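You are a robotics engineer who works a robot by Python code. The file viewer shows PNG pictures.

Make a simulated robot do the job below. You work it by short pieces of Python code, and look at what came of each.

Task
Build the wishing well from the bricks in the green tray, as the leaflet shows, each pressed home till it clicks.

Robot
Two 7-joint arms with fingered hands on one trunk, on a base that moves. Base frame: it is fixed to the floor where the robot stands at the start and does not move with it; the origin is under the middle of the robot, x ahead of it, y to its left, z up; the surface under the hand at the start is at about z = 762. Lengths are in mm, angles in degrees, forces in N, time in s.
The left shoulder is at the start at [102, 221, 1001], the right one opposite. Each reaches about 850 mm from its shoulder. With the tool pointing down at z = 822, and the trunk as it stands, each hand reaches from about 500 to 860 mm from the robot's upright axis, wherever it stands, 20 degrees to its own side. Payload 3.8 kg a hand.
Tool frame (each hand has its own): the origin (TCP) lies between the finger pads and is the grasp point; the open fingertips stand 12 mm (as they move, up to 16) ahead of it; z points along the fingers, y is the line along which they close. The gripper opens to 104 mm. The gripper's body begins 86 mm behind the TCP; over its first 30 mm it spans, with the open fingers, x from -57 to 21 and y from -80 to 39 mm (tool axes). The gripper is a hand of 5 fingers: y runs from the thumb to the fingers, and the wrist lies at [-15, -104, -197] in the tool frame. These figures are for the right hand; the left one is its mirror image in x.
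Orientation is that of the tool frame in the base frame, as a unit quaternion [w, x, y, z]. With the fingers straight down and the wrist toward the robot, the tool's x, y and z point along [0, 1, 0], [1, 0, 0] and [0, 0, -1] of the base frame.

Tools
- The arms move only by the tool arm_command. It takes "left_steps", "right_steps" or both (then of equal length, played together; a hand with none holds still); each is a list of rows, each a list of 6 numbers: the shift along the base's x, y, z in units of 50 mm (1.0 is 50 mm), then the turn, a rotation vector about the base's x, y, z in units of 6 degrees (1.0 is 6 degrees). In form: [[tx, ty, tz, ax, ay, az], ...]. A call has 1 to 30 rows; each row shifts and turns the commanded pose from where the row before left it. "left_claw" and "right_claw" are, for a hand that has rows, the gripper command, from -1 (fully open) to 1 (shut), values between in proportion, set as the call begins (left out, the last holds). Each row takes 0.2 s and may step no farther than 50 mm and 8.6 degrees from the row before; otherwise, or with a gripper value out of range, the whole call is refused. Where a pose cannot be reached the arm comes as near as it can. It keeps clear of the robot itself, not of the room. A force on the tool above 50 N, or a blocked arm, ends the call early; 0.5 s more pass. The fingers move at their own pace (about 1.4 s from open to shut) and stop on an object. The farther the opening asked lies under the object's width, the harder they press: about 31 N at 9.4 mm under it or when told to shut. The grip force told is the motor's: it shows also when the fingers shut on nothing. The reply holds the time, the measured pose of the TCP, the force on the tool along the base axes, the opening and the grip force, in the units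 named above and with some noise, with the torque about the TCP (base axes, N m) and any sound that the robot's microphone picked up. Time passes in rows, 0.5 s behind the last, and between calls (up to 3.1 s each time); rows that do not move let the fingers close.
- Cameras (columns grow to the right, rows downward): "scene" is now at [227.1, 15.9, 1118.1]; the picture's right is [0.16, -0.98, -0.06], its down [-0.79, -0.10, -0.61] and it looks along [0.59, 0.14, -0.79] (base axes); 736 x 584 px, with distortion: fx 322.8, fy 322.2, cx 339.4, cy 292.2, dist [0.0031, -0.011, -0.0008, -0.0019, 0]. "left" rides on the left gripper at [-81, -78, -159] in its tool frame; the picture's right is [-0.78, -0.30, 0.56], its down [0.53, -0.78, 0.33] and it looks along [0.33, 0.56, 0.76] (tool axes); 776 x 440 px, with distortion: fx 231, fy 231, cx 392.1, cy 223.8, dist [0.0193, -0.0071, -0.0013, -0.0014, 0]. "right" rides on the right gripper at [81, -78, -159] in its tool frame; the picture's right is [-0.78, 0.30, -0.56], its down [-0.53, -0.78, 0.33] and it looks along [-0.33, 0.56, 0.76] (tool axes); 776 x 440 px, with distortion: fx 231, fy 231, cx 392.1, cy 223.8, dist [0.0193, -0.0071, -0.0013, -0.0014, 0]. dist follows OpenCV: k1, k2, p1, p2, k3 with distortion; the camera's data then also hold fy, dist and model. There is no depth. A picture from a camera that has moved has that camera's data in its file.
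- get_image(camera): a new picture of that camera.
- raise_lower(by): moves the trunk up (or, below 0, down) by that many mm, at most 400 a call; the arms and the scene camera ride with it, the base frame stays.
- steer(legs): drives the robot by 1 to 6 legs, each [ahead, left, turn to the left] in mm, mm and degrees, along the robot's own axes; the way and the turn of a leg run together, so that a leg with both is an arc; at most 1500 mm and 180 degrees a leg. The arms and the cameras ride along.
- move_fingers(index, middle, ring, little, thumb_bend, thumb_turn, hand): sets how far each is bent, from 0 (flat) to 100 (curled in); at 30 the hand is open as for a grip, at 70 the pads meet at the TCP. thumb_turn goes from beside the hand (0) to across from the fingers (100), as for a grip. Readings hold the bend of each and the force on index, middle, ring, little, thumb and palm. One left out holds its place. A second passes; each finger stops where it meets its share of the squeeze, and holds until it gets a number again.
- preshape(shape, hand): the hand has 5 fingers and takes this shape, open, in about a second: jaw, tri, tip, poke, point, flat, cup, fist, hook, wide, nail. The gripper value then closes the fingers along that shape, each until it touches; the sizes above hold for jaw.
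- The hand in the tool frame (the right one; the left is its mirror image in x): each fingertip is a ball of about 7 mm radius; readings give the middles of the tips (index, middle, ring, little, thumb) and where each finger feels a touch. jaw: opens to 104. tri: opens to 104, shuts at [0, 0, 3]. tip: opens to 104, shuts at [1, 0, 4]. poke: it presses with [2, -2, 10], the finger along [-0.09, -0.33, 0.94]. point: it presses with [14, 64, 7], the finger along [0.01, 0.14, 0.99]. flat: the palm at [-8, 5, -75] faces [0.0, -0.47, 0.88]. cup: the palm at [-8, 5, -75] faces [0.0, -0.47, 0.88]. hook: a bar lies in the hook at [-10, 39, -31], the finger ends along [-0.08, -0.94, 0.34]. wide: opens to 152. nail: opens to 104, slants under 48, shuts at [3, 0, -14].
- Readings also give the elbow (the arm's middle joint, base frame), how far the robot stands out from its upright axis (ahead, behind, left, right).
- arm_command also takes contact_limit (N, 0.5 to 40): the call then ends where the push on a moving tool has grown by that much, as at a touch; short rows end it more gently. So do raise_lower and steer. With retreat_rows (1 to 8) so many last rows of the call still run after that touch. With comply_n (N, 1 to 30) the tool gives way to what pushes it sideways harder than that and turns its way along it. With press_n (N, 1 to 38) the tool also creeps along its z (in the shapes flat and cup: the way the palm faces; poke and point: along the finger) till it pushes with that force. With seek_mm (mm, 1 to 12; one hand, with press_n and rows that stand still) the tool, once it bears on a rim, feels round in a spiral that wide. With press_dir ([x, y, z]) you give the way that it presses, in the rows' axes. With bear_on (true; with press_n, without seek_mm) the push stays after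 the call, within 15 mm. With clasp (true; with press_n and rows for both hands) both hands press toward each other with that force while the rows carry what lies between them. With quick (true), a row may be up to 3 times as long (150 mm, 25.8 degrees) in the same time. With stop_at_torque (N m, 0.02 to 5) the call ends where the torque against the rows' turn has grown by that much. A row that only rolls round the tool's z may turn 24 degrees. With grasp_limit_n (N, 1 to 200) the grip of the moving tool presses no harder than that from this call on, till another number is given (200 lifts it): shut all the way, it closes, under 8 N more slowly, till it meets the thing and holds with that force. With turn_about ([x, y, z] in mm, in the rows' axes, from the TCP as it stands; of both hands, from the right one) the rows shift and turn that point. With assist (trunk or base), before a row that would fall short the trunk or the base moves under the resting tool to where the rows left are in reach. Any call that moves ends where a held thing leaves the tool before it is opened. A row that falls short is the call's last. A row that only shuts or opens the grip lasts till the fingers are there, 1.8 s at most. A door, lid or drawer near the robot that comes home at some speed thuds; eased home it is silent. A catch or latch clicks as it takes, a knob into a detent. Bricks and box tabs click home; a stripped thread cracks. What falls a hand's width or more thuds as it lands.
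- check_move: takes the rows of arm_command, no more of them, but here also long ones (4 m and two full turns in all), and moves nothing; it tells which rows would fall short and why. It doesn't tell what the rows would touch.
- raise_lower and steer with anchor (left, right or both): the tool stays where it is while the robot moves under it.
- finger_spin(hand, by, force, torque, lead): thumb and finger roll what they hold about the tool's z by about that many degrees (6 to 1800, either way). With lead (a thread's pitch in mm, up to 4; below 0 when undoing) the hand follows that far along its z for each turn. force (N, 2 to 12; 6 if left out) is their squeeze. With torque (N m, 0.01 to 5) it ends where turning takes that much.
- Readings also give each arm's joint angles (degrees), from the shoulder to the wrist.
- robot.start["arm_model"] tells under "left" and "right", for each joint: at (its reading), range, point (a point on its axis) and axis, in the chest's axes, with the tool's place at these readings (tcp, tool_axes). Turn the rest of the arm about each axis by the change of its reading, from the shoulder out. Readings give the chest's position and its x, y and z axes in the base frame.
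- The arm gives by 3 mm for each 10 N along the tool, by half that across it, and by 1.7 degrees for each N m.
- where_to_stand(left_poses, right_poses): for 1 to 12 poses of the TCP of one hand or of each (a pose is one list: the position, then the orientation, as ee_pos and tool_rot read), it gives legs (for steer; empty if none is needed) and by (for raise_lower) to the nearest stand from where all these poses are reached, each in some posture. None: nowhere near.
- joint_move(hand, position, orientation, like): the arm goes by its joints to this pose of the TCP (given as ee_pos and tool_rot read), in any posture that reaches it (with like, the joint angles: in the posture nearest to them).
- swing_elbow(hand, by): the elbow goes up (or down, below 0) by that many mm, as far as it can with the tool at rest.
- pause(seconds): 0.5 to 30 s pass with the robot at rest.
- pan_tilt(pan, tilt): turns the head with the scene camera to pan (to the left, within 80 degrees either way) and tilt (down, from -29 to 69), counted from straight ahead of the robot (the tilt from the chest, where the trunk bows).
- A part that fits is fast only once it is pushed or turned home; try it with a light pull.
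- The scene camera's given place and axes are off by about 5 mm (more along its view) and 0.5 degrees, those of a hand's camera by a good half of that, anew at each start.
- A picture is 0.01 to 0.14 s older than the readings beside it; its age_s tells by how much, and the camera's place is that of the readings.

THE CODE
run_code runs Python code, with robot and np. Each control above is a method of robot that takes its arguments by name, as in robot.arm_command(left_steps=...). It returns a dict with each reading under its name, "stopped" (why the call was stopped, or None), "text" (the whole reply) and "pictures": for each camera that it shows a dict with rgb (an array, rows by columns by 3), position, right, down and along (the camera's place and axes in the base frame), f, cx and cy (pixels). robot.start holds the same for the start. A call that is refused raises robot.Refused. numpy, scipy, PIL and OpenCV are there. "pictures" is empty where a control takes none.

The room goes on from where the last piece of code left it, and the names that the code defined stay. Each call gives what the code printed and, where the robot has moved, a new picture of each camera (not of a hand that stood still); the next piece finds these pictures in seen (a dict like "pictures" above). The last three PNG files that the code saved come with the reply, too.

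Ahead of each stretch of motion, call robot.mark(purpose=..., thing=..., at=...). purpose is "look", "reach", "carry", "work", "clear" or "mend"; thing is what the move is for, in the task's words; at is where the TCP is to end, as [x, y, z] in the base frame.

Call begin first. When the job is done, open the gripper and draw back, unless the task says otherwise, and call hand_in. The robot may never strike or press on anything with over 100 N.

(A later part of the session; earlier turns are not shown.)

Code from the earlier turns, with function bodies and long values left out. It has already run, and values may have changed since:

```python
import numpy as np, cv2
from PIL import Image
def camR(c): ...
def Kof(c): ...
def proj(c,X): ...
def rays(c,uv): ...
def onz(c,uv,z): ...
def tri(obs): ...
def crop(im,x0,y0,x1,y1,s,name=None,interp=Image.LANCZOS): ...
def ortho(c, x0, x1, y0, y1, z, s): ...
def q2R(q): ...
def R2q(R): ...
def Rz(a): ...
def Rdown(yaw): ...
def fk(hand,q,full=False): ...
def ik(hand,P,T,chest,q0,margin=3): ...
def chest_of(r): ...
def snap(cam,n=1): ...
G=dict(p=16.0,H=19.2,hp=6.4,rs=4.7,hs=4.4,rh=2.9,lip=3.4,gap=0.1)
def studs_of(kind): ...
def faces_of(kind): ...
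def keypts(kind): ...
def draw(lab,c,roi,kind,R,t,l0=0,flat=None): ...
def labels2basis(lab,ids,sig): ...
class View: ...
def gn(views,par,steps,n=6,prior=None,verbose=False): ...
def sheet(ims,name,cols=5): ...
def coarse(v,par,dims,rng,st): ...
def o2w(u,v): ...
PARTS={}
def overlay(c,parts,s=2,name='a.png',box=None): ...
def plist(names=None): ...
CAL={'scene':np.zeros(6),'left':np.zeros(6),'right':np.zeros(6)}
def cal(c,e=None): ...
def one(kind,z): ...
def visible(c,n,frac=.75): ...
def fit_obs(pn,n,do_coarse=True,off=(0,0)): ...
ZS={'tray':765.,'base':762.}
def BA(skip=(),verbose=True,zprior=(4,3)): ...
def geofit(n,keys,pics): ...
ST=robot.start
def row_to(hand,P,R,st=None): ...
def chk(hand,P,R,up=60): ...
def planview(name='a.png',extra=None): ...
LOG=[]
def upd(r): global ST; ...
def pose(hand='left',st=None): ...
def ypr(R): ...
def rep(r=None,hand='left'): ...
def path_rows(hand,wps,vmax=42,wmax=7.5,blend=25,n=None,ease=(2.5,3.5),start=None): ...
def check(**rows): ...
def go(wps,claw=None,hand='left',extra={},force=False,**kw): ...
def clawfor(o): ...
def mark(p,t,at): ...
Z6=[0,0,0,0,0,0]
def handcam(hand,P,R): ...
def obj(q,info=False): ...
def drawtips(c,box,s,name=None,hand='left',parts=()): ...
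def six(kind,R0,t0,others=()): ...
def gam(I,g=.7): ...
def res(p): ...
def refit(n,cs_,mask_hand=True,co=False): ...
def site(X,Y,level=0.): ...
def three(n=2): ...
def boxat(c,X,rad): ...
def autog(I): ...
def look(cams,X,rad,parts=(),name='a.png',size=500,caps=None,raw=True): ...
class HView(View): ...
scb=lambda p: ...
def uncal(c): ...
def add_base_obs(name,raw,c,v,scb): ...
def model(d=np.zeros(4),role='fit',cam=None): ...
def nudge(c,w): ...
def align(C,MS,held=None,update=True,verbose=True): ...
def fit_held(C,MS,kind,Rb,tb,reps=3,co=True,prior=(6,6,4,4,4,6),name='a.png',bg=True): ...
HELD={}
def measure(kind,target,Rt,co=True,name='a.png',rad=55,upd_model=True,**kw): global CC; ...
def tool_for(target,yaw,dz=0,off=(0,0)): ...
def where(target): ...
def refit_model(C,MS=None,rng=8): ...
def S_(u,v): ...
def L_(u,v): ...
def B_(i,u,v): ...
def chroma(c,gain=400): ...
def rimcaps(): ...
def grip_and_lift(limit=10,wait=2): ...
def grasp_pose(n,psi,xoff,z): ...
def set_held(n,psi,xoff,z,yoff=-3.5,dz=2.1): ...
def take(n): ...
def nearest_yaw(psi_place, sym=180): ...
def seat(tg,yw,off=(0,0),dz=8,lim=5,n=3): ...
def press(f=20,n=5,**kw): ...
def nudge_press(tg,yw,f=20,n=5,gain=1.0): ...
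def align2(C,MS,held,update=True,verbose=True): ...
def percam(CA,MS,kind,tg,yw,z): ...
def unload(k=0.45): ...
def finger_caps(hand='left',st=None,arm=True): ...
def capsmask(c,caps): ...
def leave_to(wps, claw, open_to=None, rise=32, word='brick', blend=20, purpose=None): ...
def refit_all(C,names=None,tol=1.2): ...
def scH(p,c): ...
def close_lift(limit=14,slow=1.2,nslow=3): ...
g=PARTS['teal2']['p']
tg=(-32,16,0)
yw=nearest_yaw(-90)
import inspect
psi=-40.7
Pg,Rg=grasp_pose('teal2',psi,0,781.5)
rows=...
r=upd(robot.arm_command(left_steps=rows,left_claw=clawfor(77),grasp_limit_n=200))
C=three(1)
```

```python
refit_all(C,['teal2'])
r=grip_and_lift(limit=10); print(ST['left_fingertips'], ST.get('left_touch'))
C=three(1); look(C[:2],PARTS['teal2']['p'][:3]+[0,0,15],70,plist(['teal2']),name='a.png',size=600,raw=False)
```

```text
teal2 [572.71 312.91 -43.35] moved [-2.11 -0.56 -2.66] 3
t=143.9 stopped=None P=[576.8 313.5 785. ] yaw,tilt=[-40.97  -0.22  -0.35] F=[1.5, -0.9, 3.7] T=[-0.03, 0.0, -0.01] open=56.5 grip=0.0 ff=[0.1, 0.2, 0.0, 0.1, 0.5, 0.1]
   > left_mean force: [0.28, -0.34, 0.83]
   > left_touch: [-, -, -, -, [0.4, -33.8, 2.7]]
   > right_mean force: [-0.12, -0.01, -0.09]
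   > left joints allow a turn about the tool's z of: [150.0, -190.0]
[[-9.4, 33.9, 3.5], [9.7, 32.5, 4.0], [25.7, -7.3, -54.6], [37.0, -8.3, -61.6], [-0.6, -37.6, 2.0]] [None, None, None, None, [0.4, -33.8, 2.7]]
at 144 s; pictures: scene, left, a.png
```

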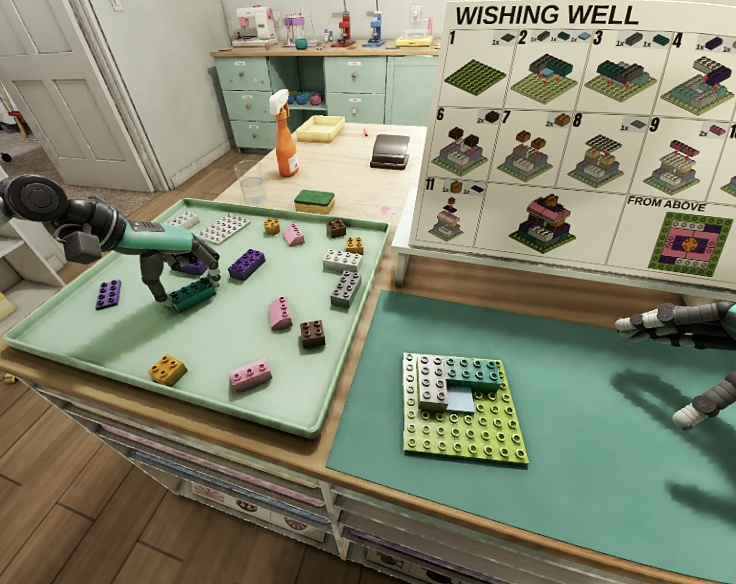

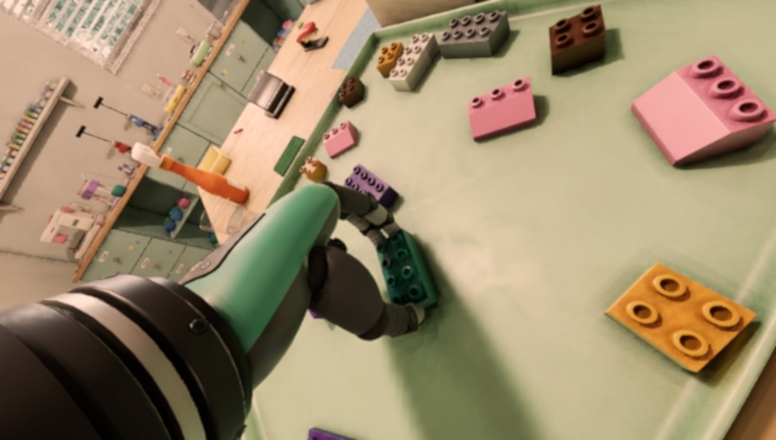

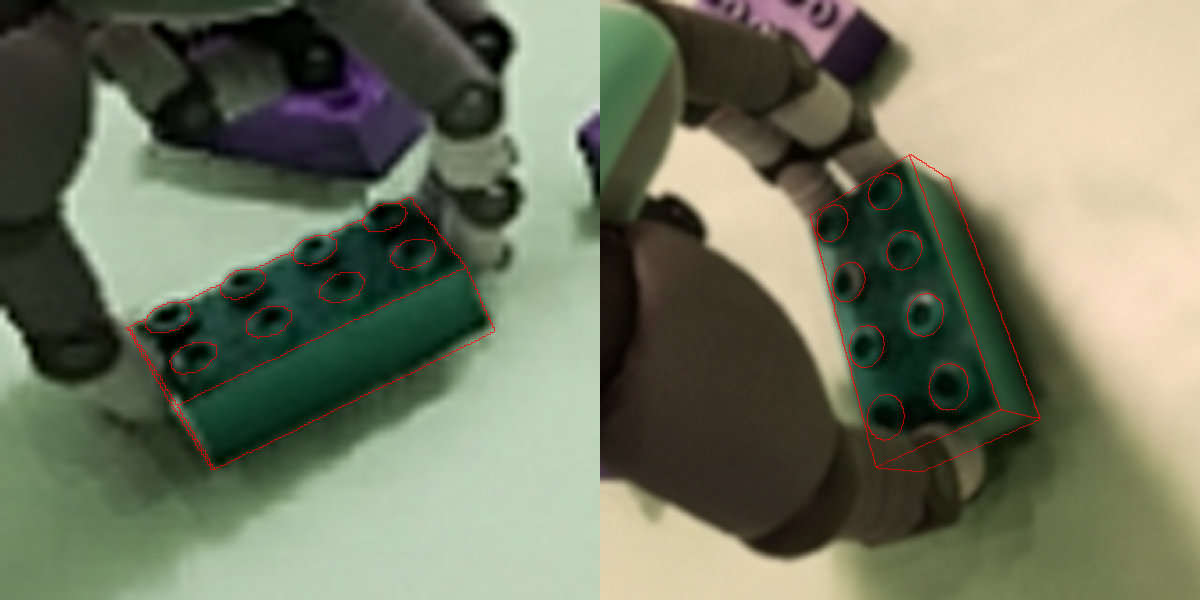

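```python
tg=(-32,16,0); yw=-90
P,R=pose(); HELD['R']=R.T@Rz(PARTS['teal2']['p'][3]); HELD['t']=R.T@(PARTS['teal2']['p'][:3]-P)
Ph,Rh=tool_for(tg,yw,14,(-4,3)); print(Ph,ypr(Rh),HELD['t'])
mark('carry','teal 2x4 brick',tool_for(tg,yw,0)[0])
r=upd(robot.arm_command(left_steps=[Z6,[0,0,.06,0,0,0],[0,0,.2,0,0,0],[0,0,.25,0,0,0]])); rep(r); print(ST['left_fingertips'])
C=three(1); P,R=pose(); look(C[:2],P,70,[('b24',R@HELD['R'],P+R@HELD['t'])],name='a.png',size=600,raw=False)
```

```text
[400.6  -75.9  800.28] [-87.7   -0.4   -0.08] [-3.14 -2.83 17.66]
t=145.2 stopped=None P=[577.  315.7 807.2] yaw,tilt=[-40.97  -0.11  -0.3 ] F=[-0.3, 0.9, 0.3] T=[-0.01, 0.0, 0.02] open=42.8 grip=0.1 ff=[0.0, 0.0, 0.0, 0.0, 0.0, 0.1]
   > left joints allow a turn about the tool's z of: [150.0, -190.0]
[[-8.3, 18.8, 4.0], [7.9, 17.8, 4.7], [25.7, -7.3, -54.6], [35.9, -7.5, -62.1], [0.0, -40.9, 2.9]]
at 145 s; pictures: scene, left, a.png
```

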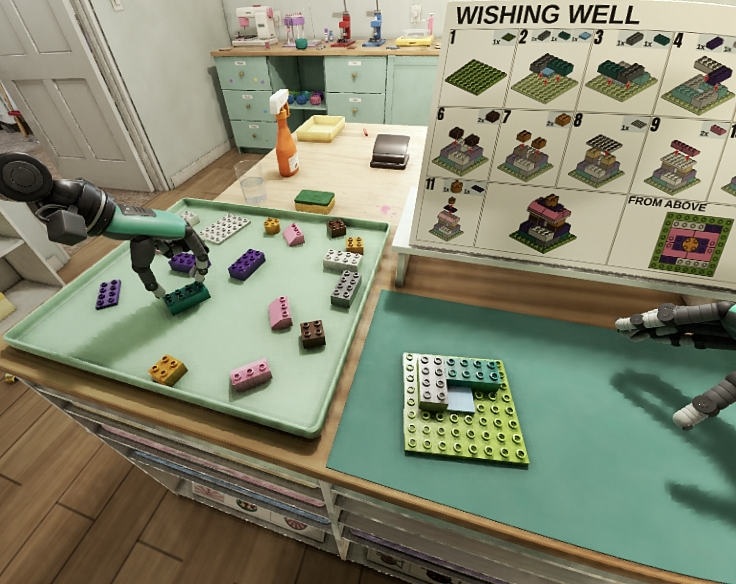

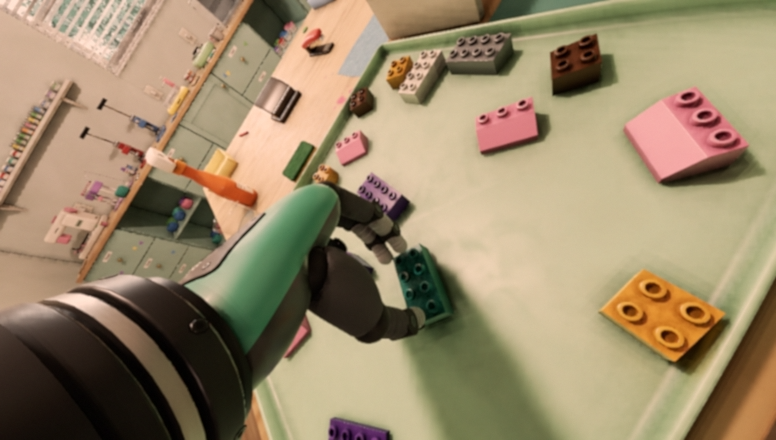

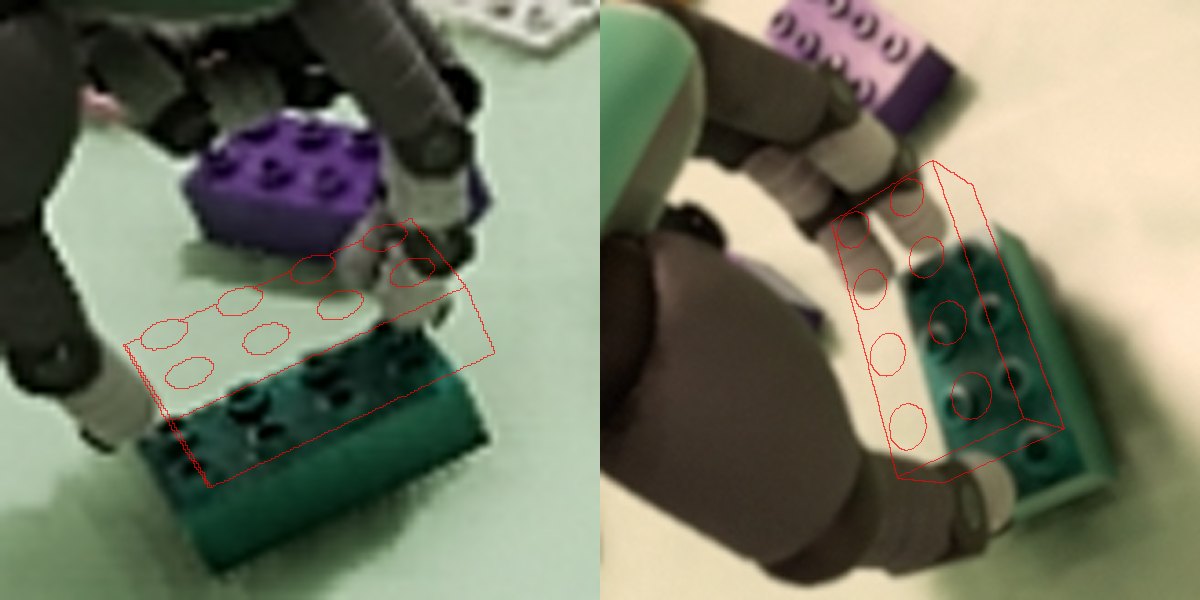

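```python
for L in LOG:
    if 'left_ee_pos' not in L: continue
    P=np.array(L['left_ee_pos']); 
    if P[2]<812 and P[1]>20:
        T=np.array(L['left_fingertips'])
        print(L['time_s'],L['left_shape'],P,'F',L['left_ft_force'],'o',L['left_opening'],'g',L['left_grip_force'],'ff',L['left_finger forces'][:2],L['left_finger forces'][4],'tips',T[[0,1,4],1:].ravel(),'bend',L['left_bend'], L.get('left_touch'))
```

```text
8.0 tri [501.2 295.1 783.2] F [-0.4, 0.0, 0.9] o 56.0 g 0.0 ff [0.0, 0.0] 0.0 tips [ 35.2   3.9  35.6   4.1 -36.4   2.9] bend [48.0, 49.0, 95.0, 96.0, 48.0, 100.0] None
9.7 tri [501.4 296.4 785.9] F [3.1, -0.1, 6.6] o 17.2 g 0.5 ff [0.0, 0.0] 0.0 tips [ 12.9   5.2  15.3   4.3 -23.8   4.7] bend [63.0, 63.0, 95.0, 96.0, 59.0, 100.0] None
10.2 tri [500.8 295.2 783.7] F [1.4, 0.6, 2.9] o 11.6 g 31.0 ff [0.1, 0.1] 0.0 tips [  9.2   3.9  12.6   3.9 -23.6   2.8] bend [67.0, 65.0, 96.0, 97.0, 62.0, 100.0] None
12.9 tri [502.5 295.5 787.1] F [1.0, 1.5, 6.6] o 27.0 g 4.6 ff [0.4, 0.7] 1.0 tips [ 20.4   3.6  21.3   2.3 -18.4   2.8] bend [59.0, 60.0, 99.0, 100.0, 61.0, 100.0] [[-9.2, 18.0, 4.3], [8.1, 17.1, 2.8], None, None, [0.0, -13.9, 2.0]]
13.4 tri [502.5 295.7 787.2] F [1.8, 1.3, 6.7] o 29.3 g 8.2 ff [0.1, 0.0] 0.2 tips [ 22.3   4.2  21.4   4.8 -20.5   1.3] bend [58.0, 59.0, 100.0, 100.0, 59.0, 100.0] None
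13.9 tri [502.  295.9 787.2] F [1.1, 0.2, 4.7] o 27.5 g 2.9 ff [0.6, 0.7] 1.3 tips [ 21.5   2.9  19.9   3.8 -18.7   2. ] bend [60.0, 61.0, 100.0, 100.0, 60.0, 100.0] [[-8.9, 17.9, 2.9], [9.0, 17.2, 2.9], None, None, [0.5, -15.2, 2.4]]
15.6 tri [500.1 294.8 796.4] F [0.0, -0.2, 0.4] o 26.5 g 0.0 ff [0.1, 0.0] 0.0 tips [ 21.4   4.2  19.9   3.8 -22.8   3.5] bend [60.0, 60.0, 95.0, 96.0, 60.0, 100.0] None
16.1 tri [500.1 294.9 796.3] F [0.0, -0.2, -0.2] o 26.5 g 0.1 ff [0.0, 0.1] 0.0 tips [ 21.4   4.2  19.9   3.8 -22.8   3.5] bend [60.0, 60.0, 95.0, 96.0, 60.0, 100.0] None
18.4 tri [497.6 295.5 780.1] F [0.5, -1.2, 0.2] o 43.7 g 0.1 ff [0.0, 0.1] 0.0 tips [ 30.    4.1  29.8   4.  -31.4   3.3] bend [53.0, 52.0, 95.0, 96.0, 53.0, 100.0] None
19.7 tri [501.2 295.4 782.7] F [2.2, 0.9, 6.3] o 18.7 g 0.0 ff [0.2, 0.7] 1.2 tips [ 19.4   5.4  17.4   4.2 -20.6   4.2] bend [60.0, 61.0, 95.0, 96.0, 62.0, 100.0] [None, [9.8, 13.3, 5.2], None, None, [-0.5, -17.0, 3.9]]
20.2 tri [500.1 295.4 782.6] F [1.6, -0.4, 5.0] o 20.2 g 10.0 ff [0.1, 0.0] 0.1 tips [ 15.4   4.   17.3   4.2 -22.3   2.3] bend [63.0, 62.0, 96.0, 97.0, 60.0, 100.0] None
21.3 tri [499.5 295.8 797.4] F [0.0, 0.3, 0.4] o 17.8 g 9.9 ff [5.1, 5.1] 10.3 tips [ 15.4   4.   16.3   3.5 -19.4   3.6] bend [64.0, 63.0, 100.0, 100.0, 62.0, 100.0] [[-8.9, 13.2, 2.9], [8.6, 13.4, 6.9], None, None, [0.3, -17.5, 3.2]]
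38.3 nail [467.3 346.7 771.6] F [-0.9, 0.8, 0.0] o 42.1 g 0.1 ff [0.0, 0.1] 0.0 tips [ 28.2 -14.3  -3.4 -47.  -29.5 -15.5] bend [63.0, 93.0, 95.0, 96.0, 41.0, 100.0] None
39.5 nail [465.5 346.9 763.8] F [-0.9, -0.6, 4.8] o 42.1 g 0.0 ff [0.1, 0.1] 0.6 tips [ 28.2 -14.3  -3.4 -47.  -29.5 -15.5] bend [63.0, 93.0, 95.0, 96.0, 42.0, 100.0] [None, None, None, None, [1.1, -26.9, -9.5]]
41.0 nail [492.  342.5 761.7] F [0.1, 0.5, 2.5] o 42.2 g 0.1 ff [0.0, 0.0] 0.0 tips [ 28.2 -14.3  -3.4 -47.  -29.5 -15.5] bend [63.0, 93.0, 95.0, 96.0, 41.0, 100.0] None
42.8 nail [470.8 374.6 773.9] F [0.0, 0.1, -0.5] o 42.2 g 0.1 ff [0.0, 0.0] 0.1 tips [ 28.2 -14.3  -3.4 -47.  -29.5 -15.5] bend [63.0, 93.0, 95.0, 96.0, 41.0, 100.0] None
43.3 nail [470.8 374.6 773.8] F [-1.2, 1.0, -0.1] o 42.2 g 0.1 ff [0.0, 0.0] 0.0 tips [ 28.2 -14.3  -3.4 -47.  -29.5 -15.5] bend [63.0, 93.0, 95.0, 96.0, 41.0, 100.0] None
44.9 nail [458.3 404.8 774.5] F [-0.4, -1.1, -0.3] o 42.2 g 0.0 ff [0.0, 0.0] 0.0 tips [ 28.2 -14.3  -3.4 -47.  -29.5 -15.5] bend [63.0, 93.0, 95.0, 96.0, 41.0, 100.0] None
46.3 nail [456.3 404.2 761.2] F [0.0, -0.9, -0.3] o 42.2 g 0.1 ff [0.0, 0.0] 0.0 tips [ 28.2 -14.3  -3.4 -47.  -29.5 -15.5] bend [63.0, 93.0, 95.0, 96.0, 41.0, 100.0] None
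47.0 nail [456.7 404.1 759.1] F [0.0, -0.1, 0.7] o 42.3 g 0.1 ff [0.1, 0.0] 0.1 tips [ 28.2 -14.3  -3.4 -47.  -29.5 -15.5] bend [63.0, 93.0, 95.0, 96.0, 41.0, 100.0] None
47.7 nail [456.3 404.  759.5] F [0.3, 0.0, 3.1] o 43.1 g 0.0 ff [0.4, 0.0] 0.0 tips [ 28.2 -14.3  -3.4 -47.  -29.5 -15.5] bend [63.0, 93.0, 95.0, 96.0, 41.0, 100.0] [[-5.0, 25.3, -6.6], None, None, None, None]
48.4 nail [457.1 403.9 759.2] F [2.3, -0.9, 4.0] o 32.2 g 0.0 ff [0.6, 0.1] 0.1 tips [ 21.4 -13.8  -3.4 -47.  -23.2 -15.6] bend [71.0, 93.0, 95.0, 96.0, 47.0, 100.0] [[-5.9, 17.0, -8.3], None, None, None, None]
49.7 nail [456.3 404.1 789.4] F [-0.6, 0.1, 0.2] o 18.0 g 0.0 ff [0.0, 0.0] 0.0 tips [  5.7 -14.1  -3.2 -48.7 -25.4 -15.2] bend [76.0, 93.0, 95.0, 96.0, 46.0, 100.0] None
52.1 nail [455.5 408.5 761.7] F [-0.5, 0.0, 0.6] o 41.8 g 0.1 ff [0.0, 0.0] 0.0 tips [ 27.8 -14.4  -3.6 -46.9 -28.9 -15.4] bend [63.0, 93.0, 95.0, 96.0, 42.0, 100.0] None
53.0 nail [454.4 409.5 758.6] F [0.1, 2.0, 3.2] o 41.9 g 0.0 ff [0.0, 0.1] 0.0 tips [ 27.8 -14.4  -3.6 -46.9 -28.9 -15.4] bend [63.0, 93.0, 95.0, 96.0, 42.0, 100.0] None
54.9 nail [456.8 409.  760.4] F [0.9, 0.0, 4.4] o 16.9 g 4.9 ff [0.0, 0.1] 0.1 tips [ 13.5 -15.   -2.1 -53.9 -16.1 -16.9] bend [74.0, 97.0, 100.0, 100.0, 50.0, 100.0] None
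56.0 nail [456.5 409.4 782.9] F [-0.2, 1.0, -0.2] o 0.0 g 1.8 ff [1.9, 0.1] 3.5 tips [  4.5 -13.2  -2.4 -48.7  -8.5 -13.9] bend [76.0, 93.0, 95.0, 96.0, 50.0, 100.0] [[-1.1, 0.3, -8.4], None, None, None, [-1.4, -7.1, -7.6]]
85.5 tri [634.9 153.6 780.9] F [0.0, 0.6, -0.1] o 43.3 g 0.0 ff [0.1, 0.0] 0.0 tips [ 28.9   4.1  28.4   3.8 -29.7   2.3] bend [53.0, 54.0, 95.0, 96.0, 53.0, 100.0] None
86.8 tri [637.1 152.8 782.9] F [2.6, 0.8, 5.8] o 17.5 g 4.1 ff [0.0, 0.0] 0.0 tips [ 15.7   5.   15.3   4.8 -22.4   3.7] bend [62.0, 63.0, 95.0, 96.0, 61.0, 100.0] None
88.1 tri [635.9 150.7 808.5] F [-0.4, 0.7, 0.4] o 17.5 g 10.4 ff [5.9, 5.3] 11.0 tips [ 14.8   3.8  16.2   3.4 -20.3   2.7] bend [64.0, 63.0, 100.0, 100.0, 62.0, 100.0] [[-8.8, 13.7, 4.2], [8.4, 13.7, 6.4], None, None, [0.4, -17.9, 3.0]]
136.6 tri [575.1 307.6 782.6] F [-0.1, -0.4, 1.7] o 71.0 g 0.0 ff [0.1, 0.0] 0.0 tips [ 43.9   4.3  44.9   4.  -45.4   2.8] bend [42.0, 42.0, 95.0, 96.0, 43.0, 99.0] None
138.3 tri [573.5 307.5 804.2] F [0.2, -0.7, -0.8] o 44.5 g 0.1 ff [0.0, 0.1] 0.0 tips [ 24.8   4.4  24.    3.4 -36.4   3.5] bend [57.0, 57.0, 95.0, 96.0, 50.0, 100.0] None
142.6 tri [576.3 314.1 782.2] F [-0.4, 0.5, 0.6] o 77.7 g 0.0 ff [0.0, 0.1] 0.0 tips [ 45.5   3.8  45.8   4.  -46.1   2.6] bend [40.0, 40.0, 95.0, 96.0, 40.0, 99.0] None
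143.9 tri [576.8 313.5 785. ] F [1.5, -0.9, 3.7] o 56.5 g 0.0 ff [0.1, 0.2] 0.5 tips [ 33.9   3.5  32.5   4.  -37.6   2. ] bend [49.0, 50.0, 95.0, 96.0, 47.0, 99.0] [None, None, None, None, [0.4, -33.8, 2.7]]
145.2 tri [577.  315.7 807.2] F [-0.3, 0.9, 0.3] o 42.8 g 0.1 ff [0.0, 0.0] 0.0 tips [ 18.8   4.   17.8   4.7 -40.9   2.9] bend [60.0, 61.0, 95.0, 96.0, 47.0, 100.0] None
at 145 s; pictures: none, as the robot has not moved
```

```python
for L in LOG:
    if 'left_ee_pos' not in L: continue
    P=np.array(L['left_ee_pos']); 
    if P[1]<20 and L['left_shape']=='tri':
        T=np.array(L['left_fingertips'])
        print(L['time_s'],P,'F',L['left_ft_force'],'o',L['left_opening'],'g',L['left_grip_force'],'ff',L['left_finger forces'][:2],L['left_finger forces'][4],'tips',T[[0,1,4],1:].ravel(), [t for t in (L.get('left_touch') or []) if t], L.get('heard'), L['stopped'])
print(LOG[-2]['text'])
C=three(2); refit_all(C,['teal2']); look(C[:2],PARTS['teal2']['p'][:3]+[0,0,15],70,plist(['teal2']),name='a.png',size=600,raw=False)
```

```text
25.4 [449.2 -66.1 800.3] F [-1.2, -1.0, 0.0] o 16.6 g 18.2 ff [9.1, 8.6] 17.7 tips [ 14.4   4.2  16.3   3.5 -19.4   3.6] [[-8.8, 13.8, 3.8], [7.8, 13.7, 7.9], [0.6, -18.8, 2.9]] None None
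26.4 [449.5 -69.6 791.2] F [-0.1, -0.1, -0.2] o 17.1 g 18.8 ff [9.7, 9.3] 19.0 tips [ 14.4   4.2  15.3   3.6 -19.4   3.6] [[-8.8, 13.4, 3.6], [8.0, 13.1, 7.6], [0.0, -18.1, 3.6]] None None
27.8 [448.8 -68.6 787.1] F [-0.1, -0.1, 0.6] o 17.3 g 17.6 ff [9.2, 9.9] 19.3 tips [ 14.4   4.2  15.3   3.6 -19.4   3.6] [[-9.2, 13.1, 4.0], [8.8, 14.6, 8.0], [0.1, -18.0, 2.6]] None stopped in row 4 (left hand): the force on the tool changed by as much as was asked; the commanded pose now lies on the row's line, as far along as the tool got
29.1 [448.8 -69.8 784. ] F [0.2, 2.8, 17.4] o 17.3 g 18.0 ff [9.2, 10.4] 25.1 tips [ 14.4   4.2  15.1   3.8 -19.4   3.6] [[-9.2, 13.3, 4.5], [5.5, 12.8, 8.6], [-0.6, -19.5, 3.7]] click None
91.0 [ 470.7 -119.9  797. ] F [0.1, -0.5, 0.5] o 15.9 g 18.4 ff [9.3, 9.5] 18.9 tips [ 14.8   3.8  16.2   3.4 -19.5   3.3] [[-9.0, 13.3, 3.7], [8.2, 13.8, 5.7], [1.4, -17.2, 3.0]] None None
93.0 [ 467.4 -116.3  789.6] F [0.5, -0.6, 1.9] o 15.9 g 18.0 ff [10.1, 8.6] 18.8 tips [ 14.8   3.8  16.2   3.4 -19.5   3.3] [[-7.6, 14.3, 4.5], [9.4, 13.8, 5.7], [0.8, -17.8, 3.3]] None stopped in row 7 (left hand): the force on the tool changed by as much as was asked; the commanded pose now lies on the row's line, as far along as the tool got
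93.5 [ 466.6 -114.5  789.3] F [1.0, -0.7, -0.1] o 15.8 g 18.1 ff [10.5, 8.7] 18.6 tips [ 14.8   3.8  16.2   3.4 -19.5   3.3] [[-7.7, 13.7, 3.7], [9.7, 15.2, 6.3], [0.8, -17.5, 2.8]] None None
94.9 [ 467.5 -114.3  787.9] F [-0.9, -1.2, 20.7] o 16.4 g 18.0 ff [9.9, 16.8] 22.7 tips [ 15.3   3.6  16.2   3.4 -19.5   3.3] [[-7.9, 14.2, 4.4], [10.8, 14.1, 8.8], [2.1, -18.2, 3.6]] None None
95.8 [ 466.3 -114.1  786.9] F [3.0, -2.0, 5.7] o 16.4 g 17.9 ff [10.6, 13.2] 18.2 tips [ 14.9   4.5  16.2   3.4 -17.1   2.5] [[-8.4, 13.9, 4.0], [10.1, 15.0, 7.5], [0.5, -17.5, 3.4]] None None
97.0 [ 465.6 -114.2  788.3] F [1.4, -1.0, 22.9] o 17.0 g 18.2 ff [10.5, 18.6] 23.7 tips [ 14.9   4.5  16.2   3.4 -17.1   2.5] [[-9.0, 13.8, 4.5], [11.5, 14.3, 8.9], [2.3, -16.8, 4.1]] None None
98.0 [ 465.2 -114.3  788. ] F [2.3, -1.4, 30.6] o 17.2 g 18.0 ff [11.3, 19.9] 30.1 tips [ 16.4   4.6  17.3   4.  -17.1   2.5] [[-9.5, 14.8, 4.4], [11.8, 15.1, 9.2], [2.7, -18.1, 5.7]] None None
98.6 [ 465.2 -114.2  788.3] F [3.2, -1.8, 9.8] o 16.9 g 18.1 ff [10.9, 15.1] 19.9 tips [ 16.4   4.6  17.3   4.  -17.1   2.5] [[-8.9, 14.9, 4.3], [10.3, 14.6, 8.6], [0.8, -16.0, 3.0]] None None
101.2 [ 466.1 -114.   785.1] F [0.1, -0.6, 0.7] o 38.9 g 0.0 ff [0.1, 0.0] 0.5 tips [ 25.9   3.7  26.1   3.8 -26.9   3.2] [[0.9, -27.9, 10.2]] None None
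101.8 [ 466.1 -113.8  788.9] F [0.4, -0.4, -1.2] o 38.6 g 0.1 ff [0.0, 0.0] 0.0 tips [ 25.9   3.7  26.1   3.8 -27.    2.5] [] None None
103.7 [ 466.2 -113.7  788.6] F [-0.3, -0.3, 0.1] o 26.0 g 13.6 ff [6.2, 6.3] 12.4 tips [ 19.9   4.2  20.7   3.9 -21.8   4. ] [[-8.0, 14.9, 4.3], [8.8, 15.2, 2.8], [0.4, -16.6, 3.2]] None None
120.6 [ 467.4 -115.2  788. ] F [-0.6, -2.2, 8.7] o 23.3 g 21.9 ff [11.4, 11.2] 23.3 tips [ 19.3   4.1  19.4   4.2 -21.8   4. ] [[-8.1, 14.8, 3.2], [8.8, 15.6, 3.7], [-0.8, -17.0, 2.8]] None None
121.8 [ 465.7 -115.7  785.2] F [0.0, 0.5, 23.6] o 25.9 g 21.6 ff [12.4, 13.0] 29.2 tips [ 19.3   3.1  19.3   3.3 -20.8   1.9] [[-8.9, 15.8, 2.9], [8.9, 14.6, 3.0], [-0.7, -17.8, 4.7]] None None
122.8 [ 465.5 -115.9  784.8] F [0.0, 1.4, 36.6] o 26.6 g 22.1 ff [12.8, 13.5] 38.7 tips [ 19.3   3.1  19.3   3.3 -20.8   1.9] [[-9.1, 15.2, 2.8], [8.6, 15.0, 2.3], [-1.9, -18.7, 6.0]] None None
123.7 [ 466.3 -114.7  786.2] F [2.2, -3.0, 3.7] o 25.7 g 21.3 ff [11.8, 11.6] 21.1 tips [ 19.3   3.1  19.7   3.1 -21.4   2.2] [[-8.7, 14.9, 3.4], [9.2, 15.2, 2.6], [-1.1, -17.6, 2.9]] None None
126.0 [ 466.6 -112.6  789.5] F [0.1, 0.4, 0.3] o 38.9 g 0.0 ff [0.0, 0.0] 0.0 tips [ 26.    4.   25.8   4.9 -27.2   2.7] [] None None
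127.0 [ 465.3 -104.3  789.6] F [-0.7, 0.8, 0.3] o 38.9 g 0.0 ff [0.0, 0.1] 0.0 tips [ 26.    4.   25.8   4.9 -27.2   2.7] [] None None
128.7 [ 465.3 -103.6  790.6] F [0.0, -0.6, 0.4] o 27.4 g 20.0 ff [8.4, 9.2] 17.7 tips [ 19.8   3.   20.1   3.7 -20.9   2.1] [[-8.4, 16.2, 3.2], [9.0, 15.7, 4.5], [0.2, -16.2, 1.5]] None None
129.7 [ 465.9 -106.   787.6] F [-1.2, 3.4, 24.7] o 28.8 g 20.0 ff [9.9, 10.6] 22.1 tips [ 19.3   2.9  19.3   3.4 -20.9   2.1] [[-7.2, 14.9, 2.8], [10.2, 15.0, 3.1], [-0.3, -17.5, 2.4]] click None
130.4 [ 465.6 -104.2  787.8] F [-0.4, 3.1, 4.8] o 28.4 g 20.0 ff [8.9, 9.6] 18.6 tips [ 19.3   2.9  19.3   3.4 -20.9   2.1] [[-7.5, 15.7, 2.4], [9.0, 15.2, 2.9], [0.4, -17.2, 1.8]] None None
131.9 [ 464.6 -105.7  817.5] F [-0.3, -0.1, 0.0] o 44.8 g 0.0 ff [0.0, 0.1] 0.1 tips [ 29.2   2.8  29.7   4.6 -29.3   3.4] [] None None
time_s: 143.9
left_ee_pos: [576.8, 313.5, 785.0]
left_tool_rot: [0.003, 0.91, 0.415, 0.002]
left_ft_force: [1.5, -0.9, 3.7]
left_mean force: [0.28, -0.34, 0.83]
left_wrist_torque: [-0.03, 0.0, -0.01]
left_opening: 56.5
left_grip_force: 0.0
left_shape: tri
left_bend: [49.0, 50.0, 95.0, 96.0, 47.0, 99.0]
left_finger forces: [0.1, 0.2, 0.0, 0.1, 0.5, 0.1]
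left_fingertips: [[-9.4, 33.9, 3.5], [9.7, 32.5, 4.0], [25.7, -7.3, -54.6], [37.0, -8.3, -61.6], [-0.6, -37.6, 2.0]]
left_touch: [-, -, -, -, [0.4, -33.8, 2.7]]
left_joint angles: [90.3, 76.6, -72.2, 100.9, 98.5, -55.2, -21.2]
left_elbow: [198.1, 502.0, 980.5]
right_ee_pos: [462.3, -289.5, 823.8]
right_tool_rot: [-0.268, 0.656, 0.654, 0.266]
right_ft_force: [-0.6, 0.0, 0.3]
right_mean force: [-0.12, -0.01, -0.09]
right_wrist_torque: [0.01, -0.02, -0.01]
right_opening: 103.7
right_grip_force: 0.2
right_shape: jaw
right_bend: [30.0, 30.0, 30.0, 30.0, 30.0, 97.0]
right_finger forces: [0.0, 0.0, 0.0, 0.0, 0.0, 0.0]
right_fingertips: [[6.0, 58.2, 2.5], [-10.9, 59.6, 3.7], [-27.9, 59.1, -0.1], [-42.9, 56.9, -18.8], [-0.2, -59.3, 2.2]]
right_joint angles: [90.6, 107.8, -83.5, 125.1, -51.2, 32.3, -172.5]
right_elbow: [42.3, -509.9, 1022.2]
left joints allow a turn about the tool's z of: [150.0, -190.0]
trunk travel left (down, up): [-100.0, 356.0]
robot x, y, heading: [-0.9, 5.4, 0.1]
stands out: [639.0, 317.0, 564.0, 569.0]
chest position: [62.9, 0.2, 1013.5]
chest axes: [[0.9464, 0.0, -0.3229], [0.0001, 1.0, 0.0003], [0.3229, -0.0004, 0.9464]]
head pan, tilt: [7.9, 24.9]
teal2 [567.01 316.87 -39.07] moved [-5.7   3.96  4.28] 3
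at 147 s; pictures: a.png
```

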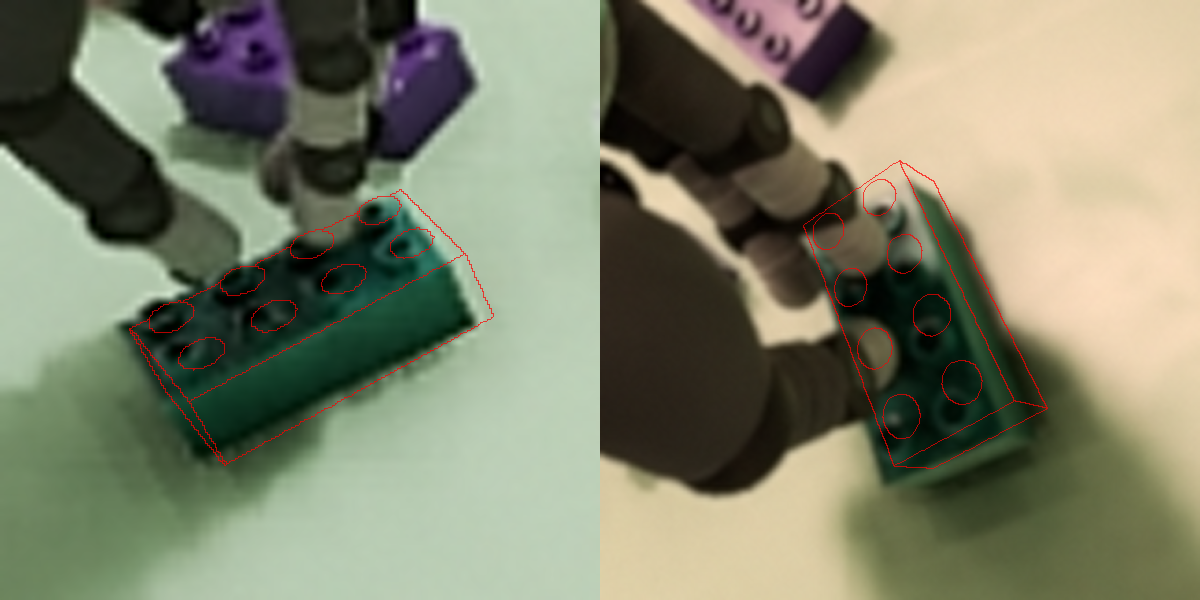

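```python
def refit2(n,C,rng=(6,6,8),verbose=True,hv=True):
    P=PARTS[n]; par=P['p'][[0,1,3]].copy(); sc_=one(P['kind'],P['p'][2]); caps=finger_caps(); MS=[capsmask(c,caps) for c in C]
    V=HView if hv else View
    mk=lambda par,mg:[v for v in [V(c,sc_,par,mask=m,margin=mg) for c,m in zip(C,MS)] if v.ok and (v.m&(v.fm>.5)).sum()>max(60,.3*(v.fm>.5).sum())]
    vs=mk(par,6); f=lambda p:sum(v.cost(p) for v in vs)
    par=min((par+[a,b,0] for a in np.linspace(-rng[0],rng[0],5) for b in np.linspace(-rng[1],rng[1],5)),key=f)
    par=min((par+[0,0,a] for a in np.linspace(-rng[2],rng[2],5)),key=f)
    for k in range(4):
        vs=mk(par,3); old=par; par,sd=gn(vs,par,[.4,.4,1],n=5)
        if np.abs(par-old).max()<.3: break
    each=[gn([v],par,[.4,.4,1],n=4)[0] for v in vs]
    if verbose: print(n,par,'moved',par-P['p'][[0,1,3]],[(v.c['cam'],e-par) for v,e in zip(vs,each)])
    P['p'][[0,1,3]]=par
refit2('teal2',C)
look(C,PARTS['teal2']['p'][:3]+[0,0,15],70,plist(['teal2']),name='a.png',size=500,raw=False,caps=finger_caps())
```

```text
teal2 [566.72 317.1  -40.33] moved [-0.3   0.23 -1.26] [('scene', array([-1.03,  2.51, -3.12])), ('left', array([-0.18,  0.2 ,  1.45])), ('right', array([ 0.07, -2.85, -2.71]))]
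at 147 s; pictures: a.png
```

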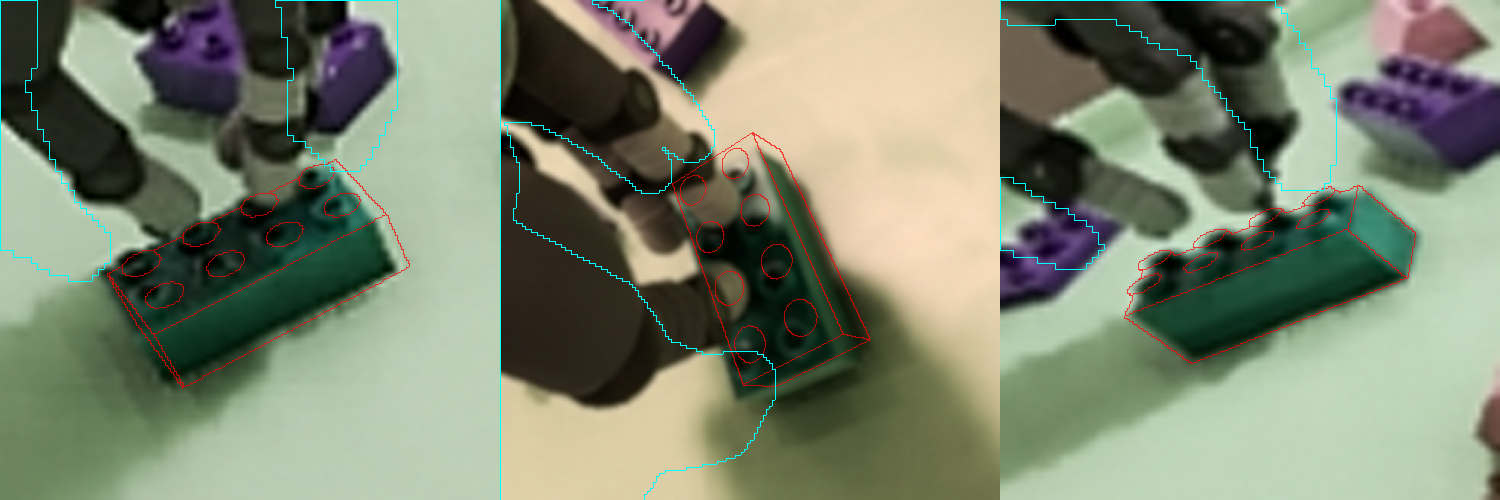

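```python
r=robot.get_image(camera='left'); print(r.keys()); print(r['text'][:600])
if 'left_fingertips' in r: upd(r)
else:
    ST['left_fingertips']=[[-7,7.5,4],[7,7.5,4],[25.7,-7.3,-54.6],[36,-8,-62],[0,-8,3]]
print(ST['left_fingertips'],pose()[0])
C=three(2); refit2('teal2',C)
look(C,PARTS['teal2']['p'][:3]+[0,0,15],70,plist(['teal2']),name='a.png',size=500,raw=False,caps=finger_caps())
```

```text
dict_keys(['stopped', 'text', 'taken', 'pictures'])
taken
[[-7, 7.5, 4], [7, 7.5, 4], [25.7, -7.3, -54.6], [36, -8, -62], [0, -8, 3]] [577.  315.7 807.2]
teal2 [566.66 317.22 -40.2 ] moved [-0.06  0.12  0.13] [('scene', array([-0.95,  2.44, -3.02])), ('left', array([-0.06,  0.04,  1.15])), ('right', array([ 0.13, -3.03, -2.32]))]
at 147 s; pictures: a.png
```

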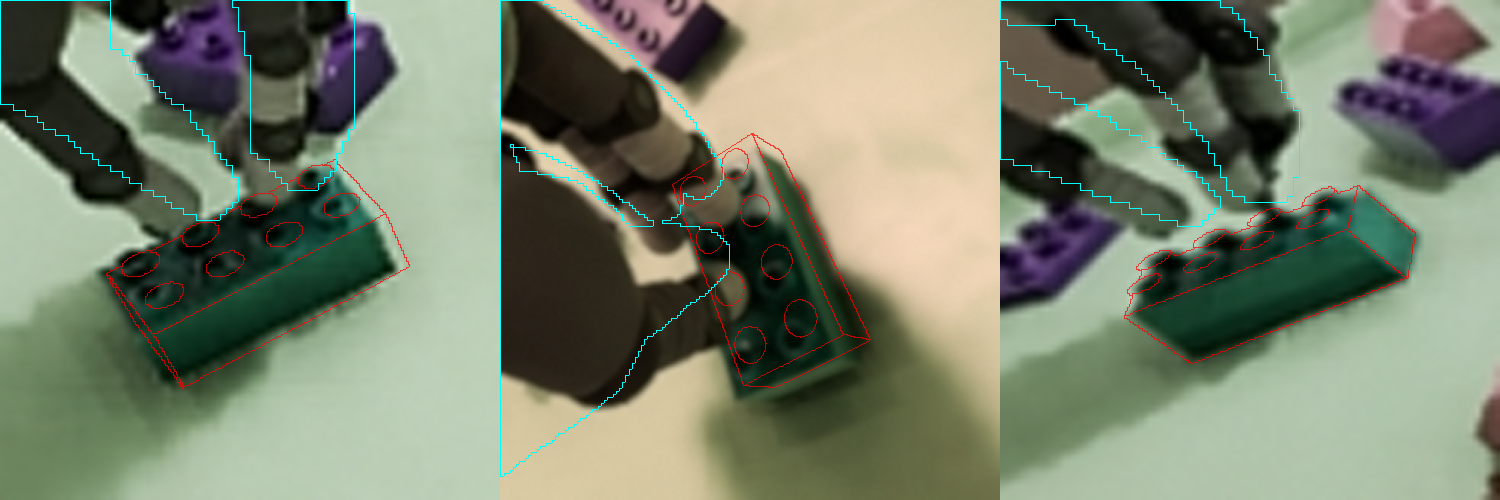

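```python
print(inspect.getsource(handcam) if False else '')
raw=snap('left'); print(raw['position'], raw['along'])
P,R=pose(); print(P+R@np.array([-81,-78,-159.]))
print(CAL)
for c in C:
    g=PARTS['teal2']; sc_=one('b24',g['p'][2]); par=g['p'][[0,1,3]].copy(); m=capsmask(c,finger_caps())
    v=View(c,sc_,par,mask=m,margin=7)
    best=sorted(((v.cost(par+[a,b,w]),a,b,w) for a in range(-6,7,2) for b in range(-6,7,2) for w in(-4,0,4)))[:3]
    p=par+best[0][1:]; v=View(c,sc_,p,mask=m,margin=3); p,sd=gn([v],p,[.4,.4,1],n=6); print(c['cam'],best,p)
look(C,PARTS['teal2']['p'][:3]+[0,0,15],55,plist(['teal2']),name='a.png',size=500,raw=True)
```

```text
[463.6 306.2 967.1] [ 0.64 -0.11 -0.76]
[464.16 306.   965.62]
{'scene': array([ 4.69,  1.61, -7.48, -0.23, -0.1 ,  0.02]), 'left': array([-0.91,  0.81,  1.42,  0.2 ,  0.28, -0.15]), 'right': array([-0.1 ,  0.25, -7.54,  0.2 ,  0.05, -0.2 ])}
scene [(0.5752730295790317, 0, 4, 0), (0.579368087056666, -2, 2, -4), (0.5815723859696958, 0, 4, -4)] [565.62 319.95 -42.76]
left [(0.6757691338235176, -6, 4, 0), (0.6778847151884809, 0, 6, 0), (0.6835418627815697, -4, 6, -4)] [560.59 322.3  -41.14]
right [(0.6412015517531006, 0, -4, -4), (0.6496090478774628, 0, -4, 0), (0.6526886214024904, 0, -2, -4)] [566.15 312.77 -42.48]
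at 147 s; pictures: a.png
```

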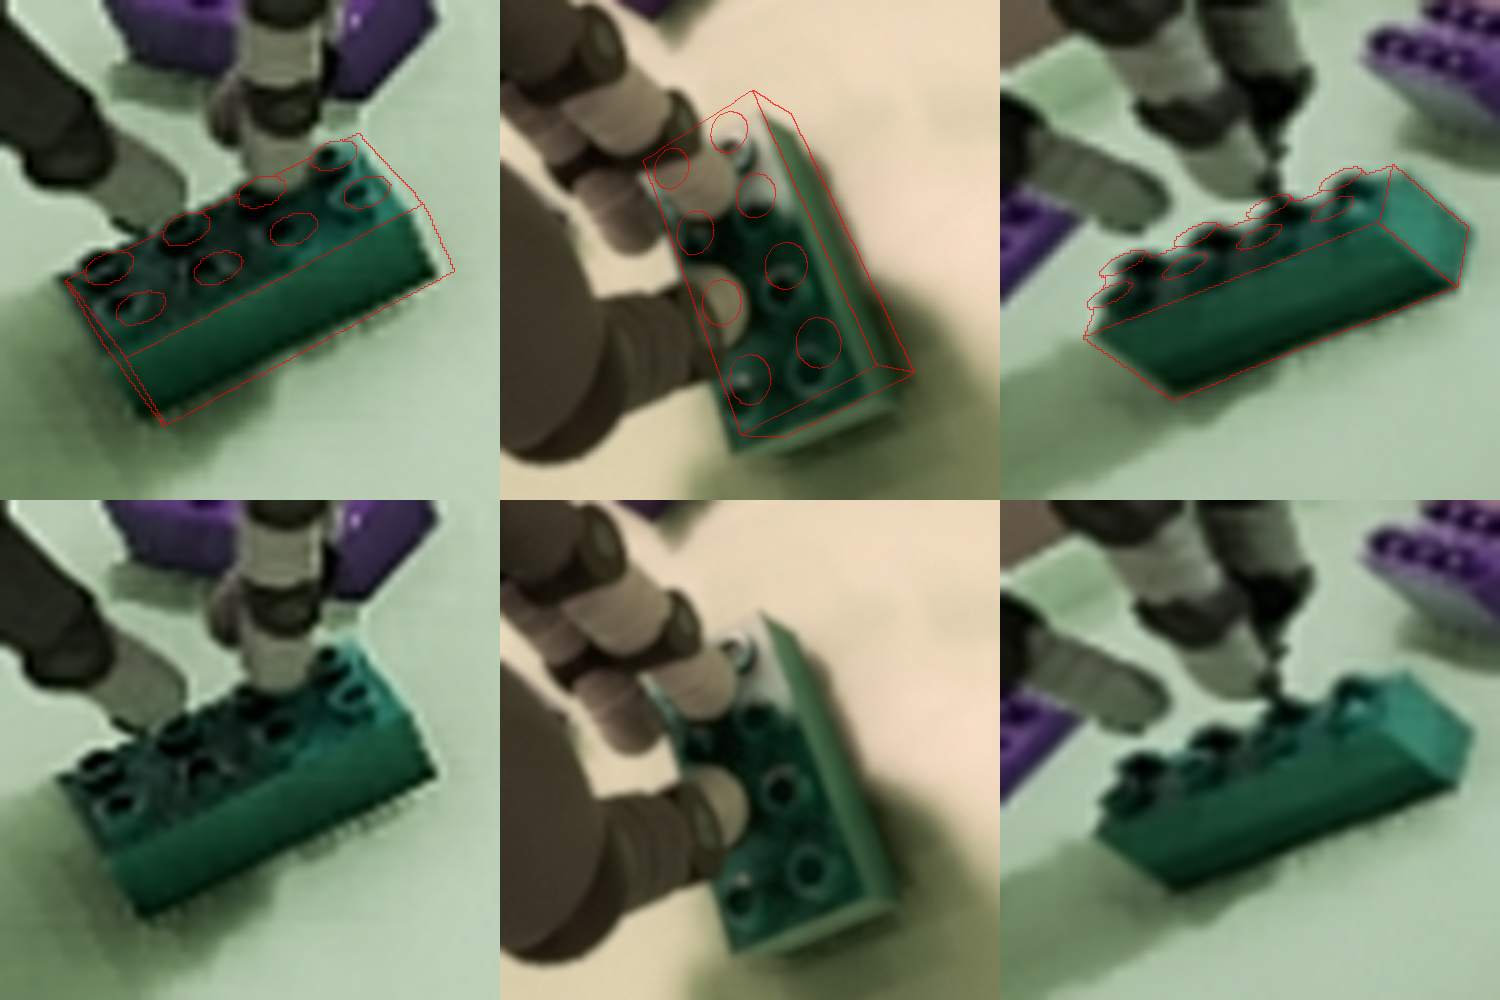

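```python
PARTS['teal2']['p'][[0,1,3]]=[563.0,321.0,-42.0]
psi=-42
Pg,Rg=grasp_pose('teal2',psi,0,779.3)
mark('mend','teal 2x4 brick',Pg)
rows=path_rows('left',[(np.r_[Pg[:2],805],Rg)],n=5,ease=(1.2,1.2))+path_rows('left',[(Pg,Rg)],n=4,ease=(1.3,1.8),start=(np.r_[Pg[:2],805],Rg))
r=upd(robot.arm_command(left_steps=rows,left_claw=clawfor(78),grasp_limit_n=200)); rep(r); print(ST['left_fingertips'])
C=three(2)
def eachfit(n,C,rng=4):
    out={}
    for c in C:
        g=PARTS[n]; sc_=one(g['kind'],g['p'][2]); par=g['p'][[0,1,3]].copy(); m=capsmask(c,finger_caps())
        v=View(c,sc_,par,mask=m,margin=6)
        if not v.ok or (v.m&(v.fm>.5)).sum()<.3*(v.fm>.5).sum(): continue
        best=min(((v.cost(par+[a,b,0]),a,b,0) for a in np.linspace(-rng,rng,5) for b in np.linspace(-rng,rng,5)))
        p=par+best[1:]
        for k in range(2): v=View(c,sc_,p,mask=m,margin=3); p,sd=gn([v],p,[.4,.4,1],n=5)
        P,R=pose(); print(n,c['cam'],p,'in tool',R.T@(np.r_[p[:2],g['p'][2]]-P)); out[c['cam']]=p
    return out
E=eachfit('teal2',C[:2])
look(C[:2],PARTS['teal2']['p'][:3]+[0,0,15],65,plist(['teal2']),name='a.png',size=600,raw=False)
```

```text
t=149.2 stopped=None P=[562.8 320.1 780.7] yaw,tilt=[-41.33  -0.19   0.42] F=[0.0, -1.1, 0.1] T=[0.01, 0.02, -0.01] open=78.4 grip=0.1 ff=[0.0, 0.0, 0.0, 0.1, 0.0, 0.0]
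   > left joints allow a turn about the tool's z of: [150.0, -180.0]
[[-9.3, 46.1, 4.2], [9.2, 45.8, 4.0], [25.7, -7.3, -54.6], [35.9, -7.5, -62.1], [0.1, -46.9, 3.1]]
teal2 scene [565.23 319.44 -44.12] in tool [ 1.21  2.3  13.37]
teal2 left [565.47 319.02 -45.98] in tool [ 1.05  2.76 13.37]
at 149 s; pictures: scene, left, a.png
```

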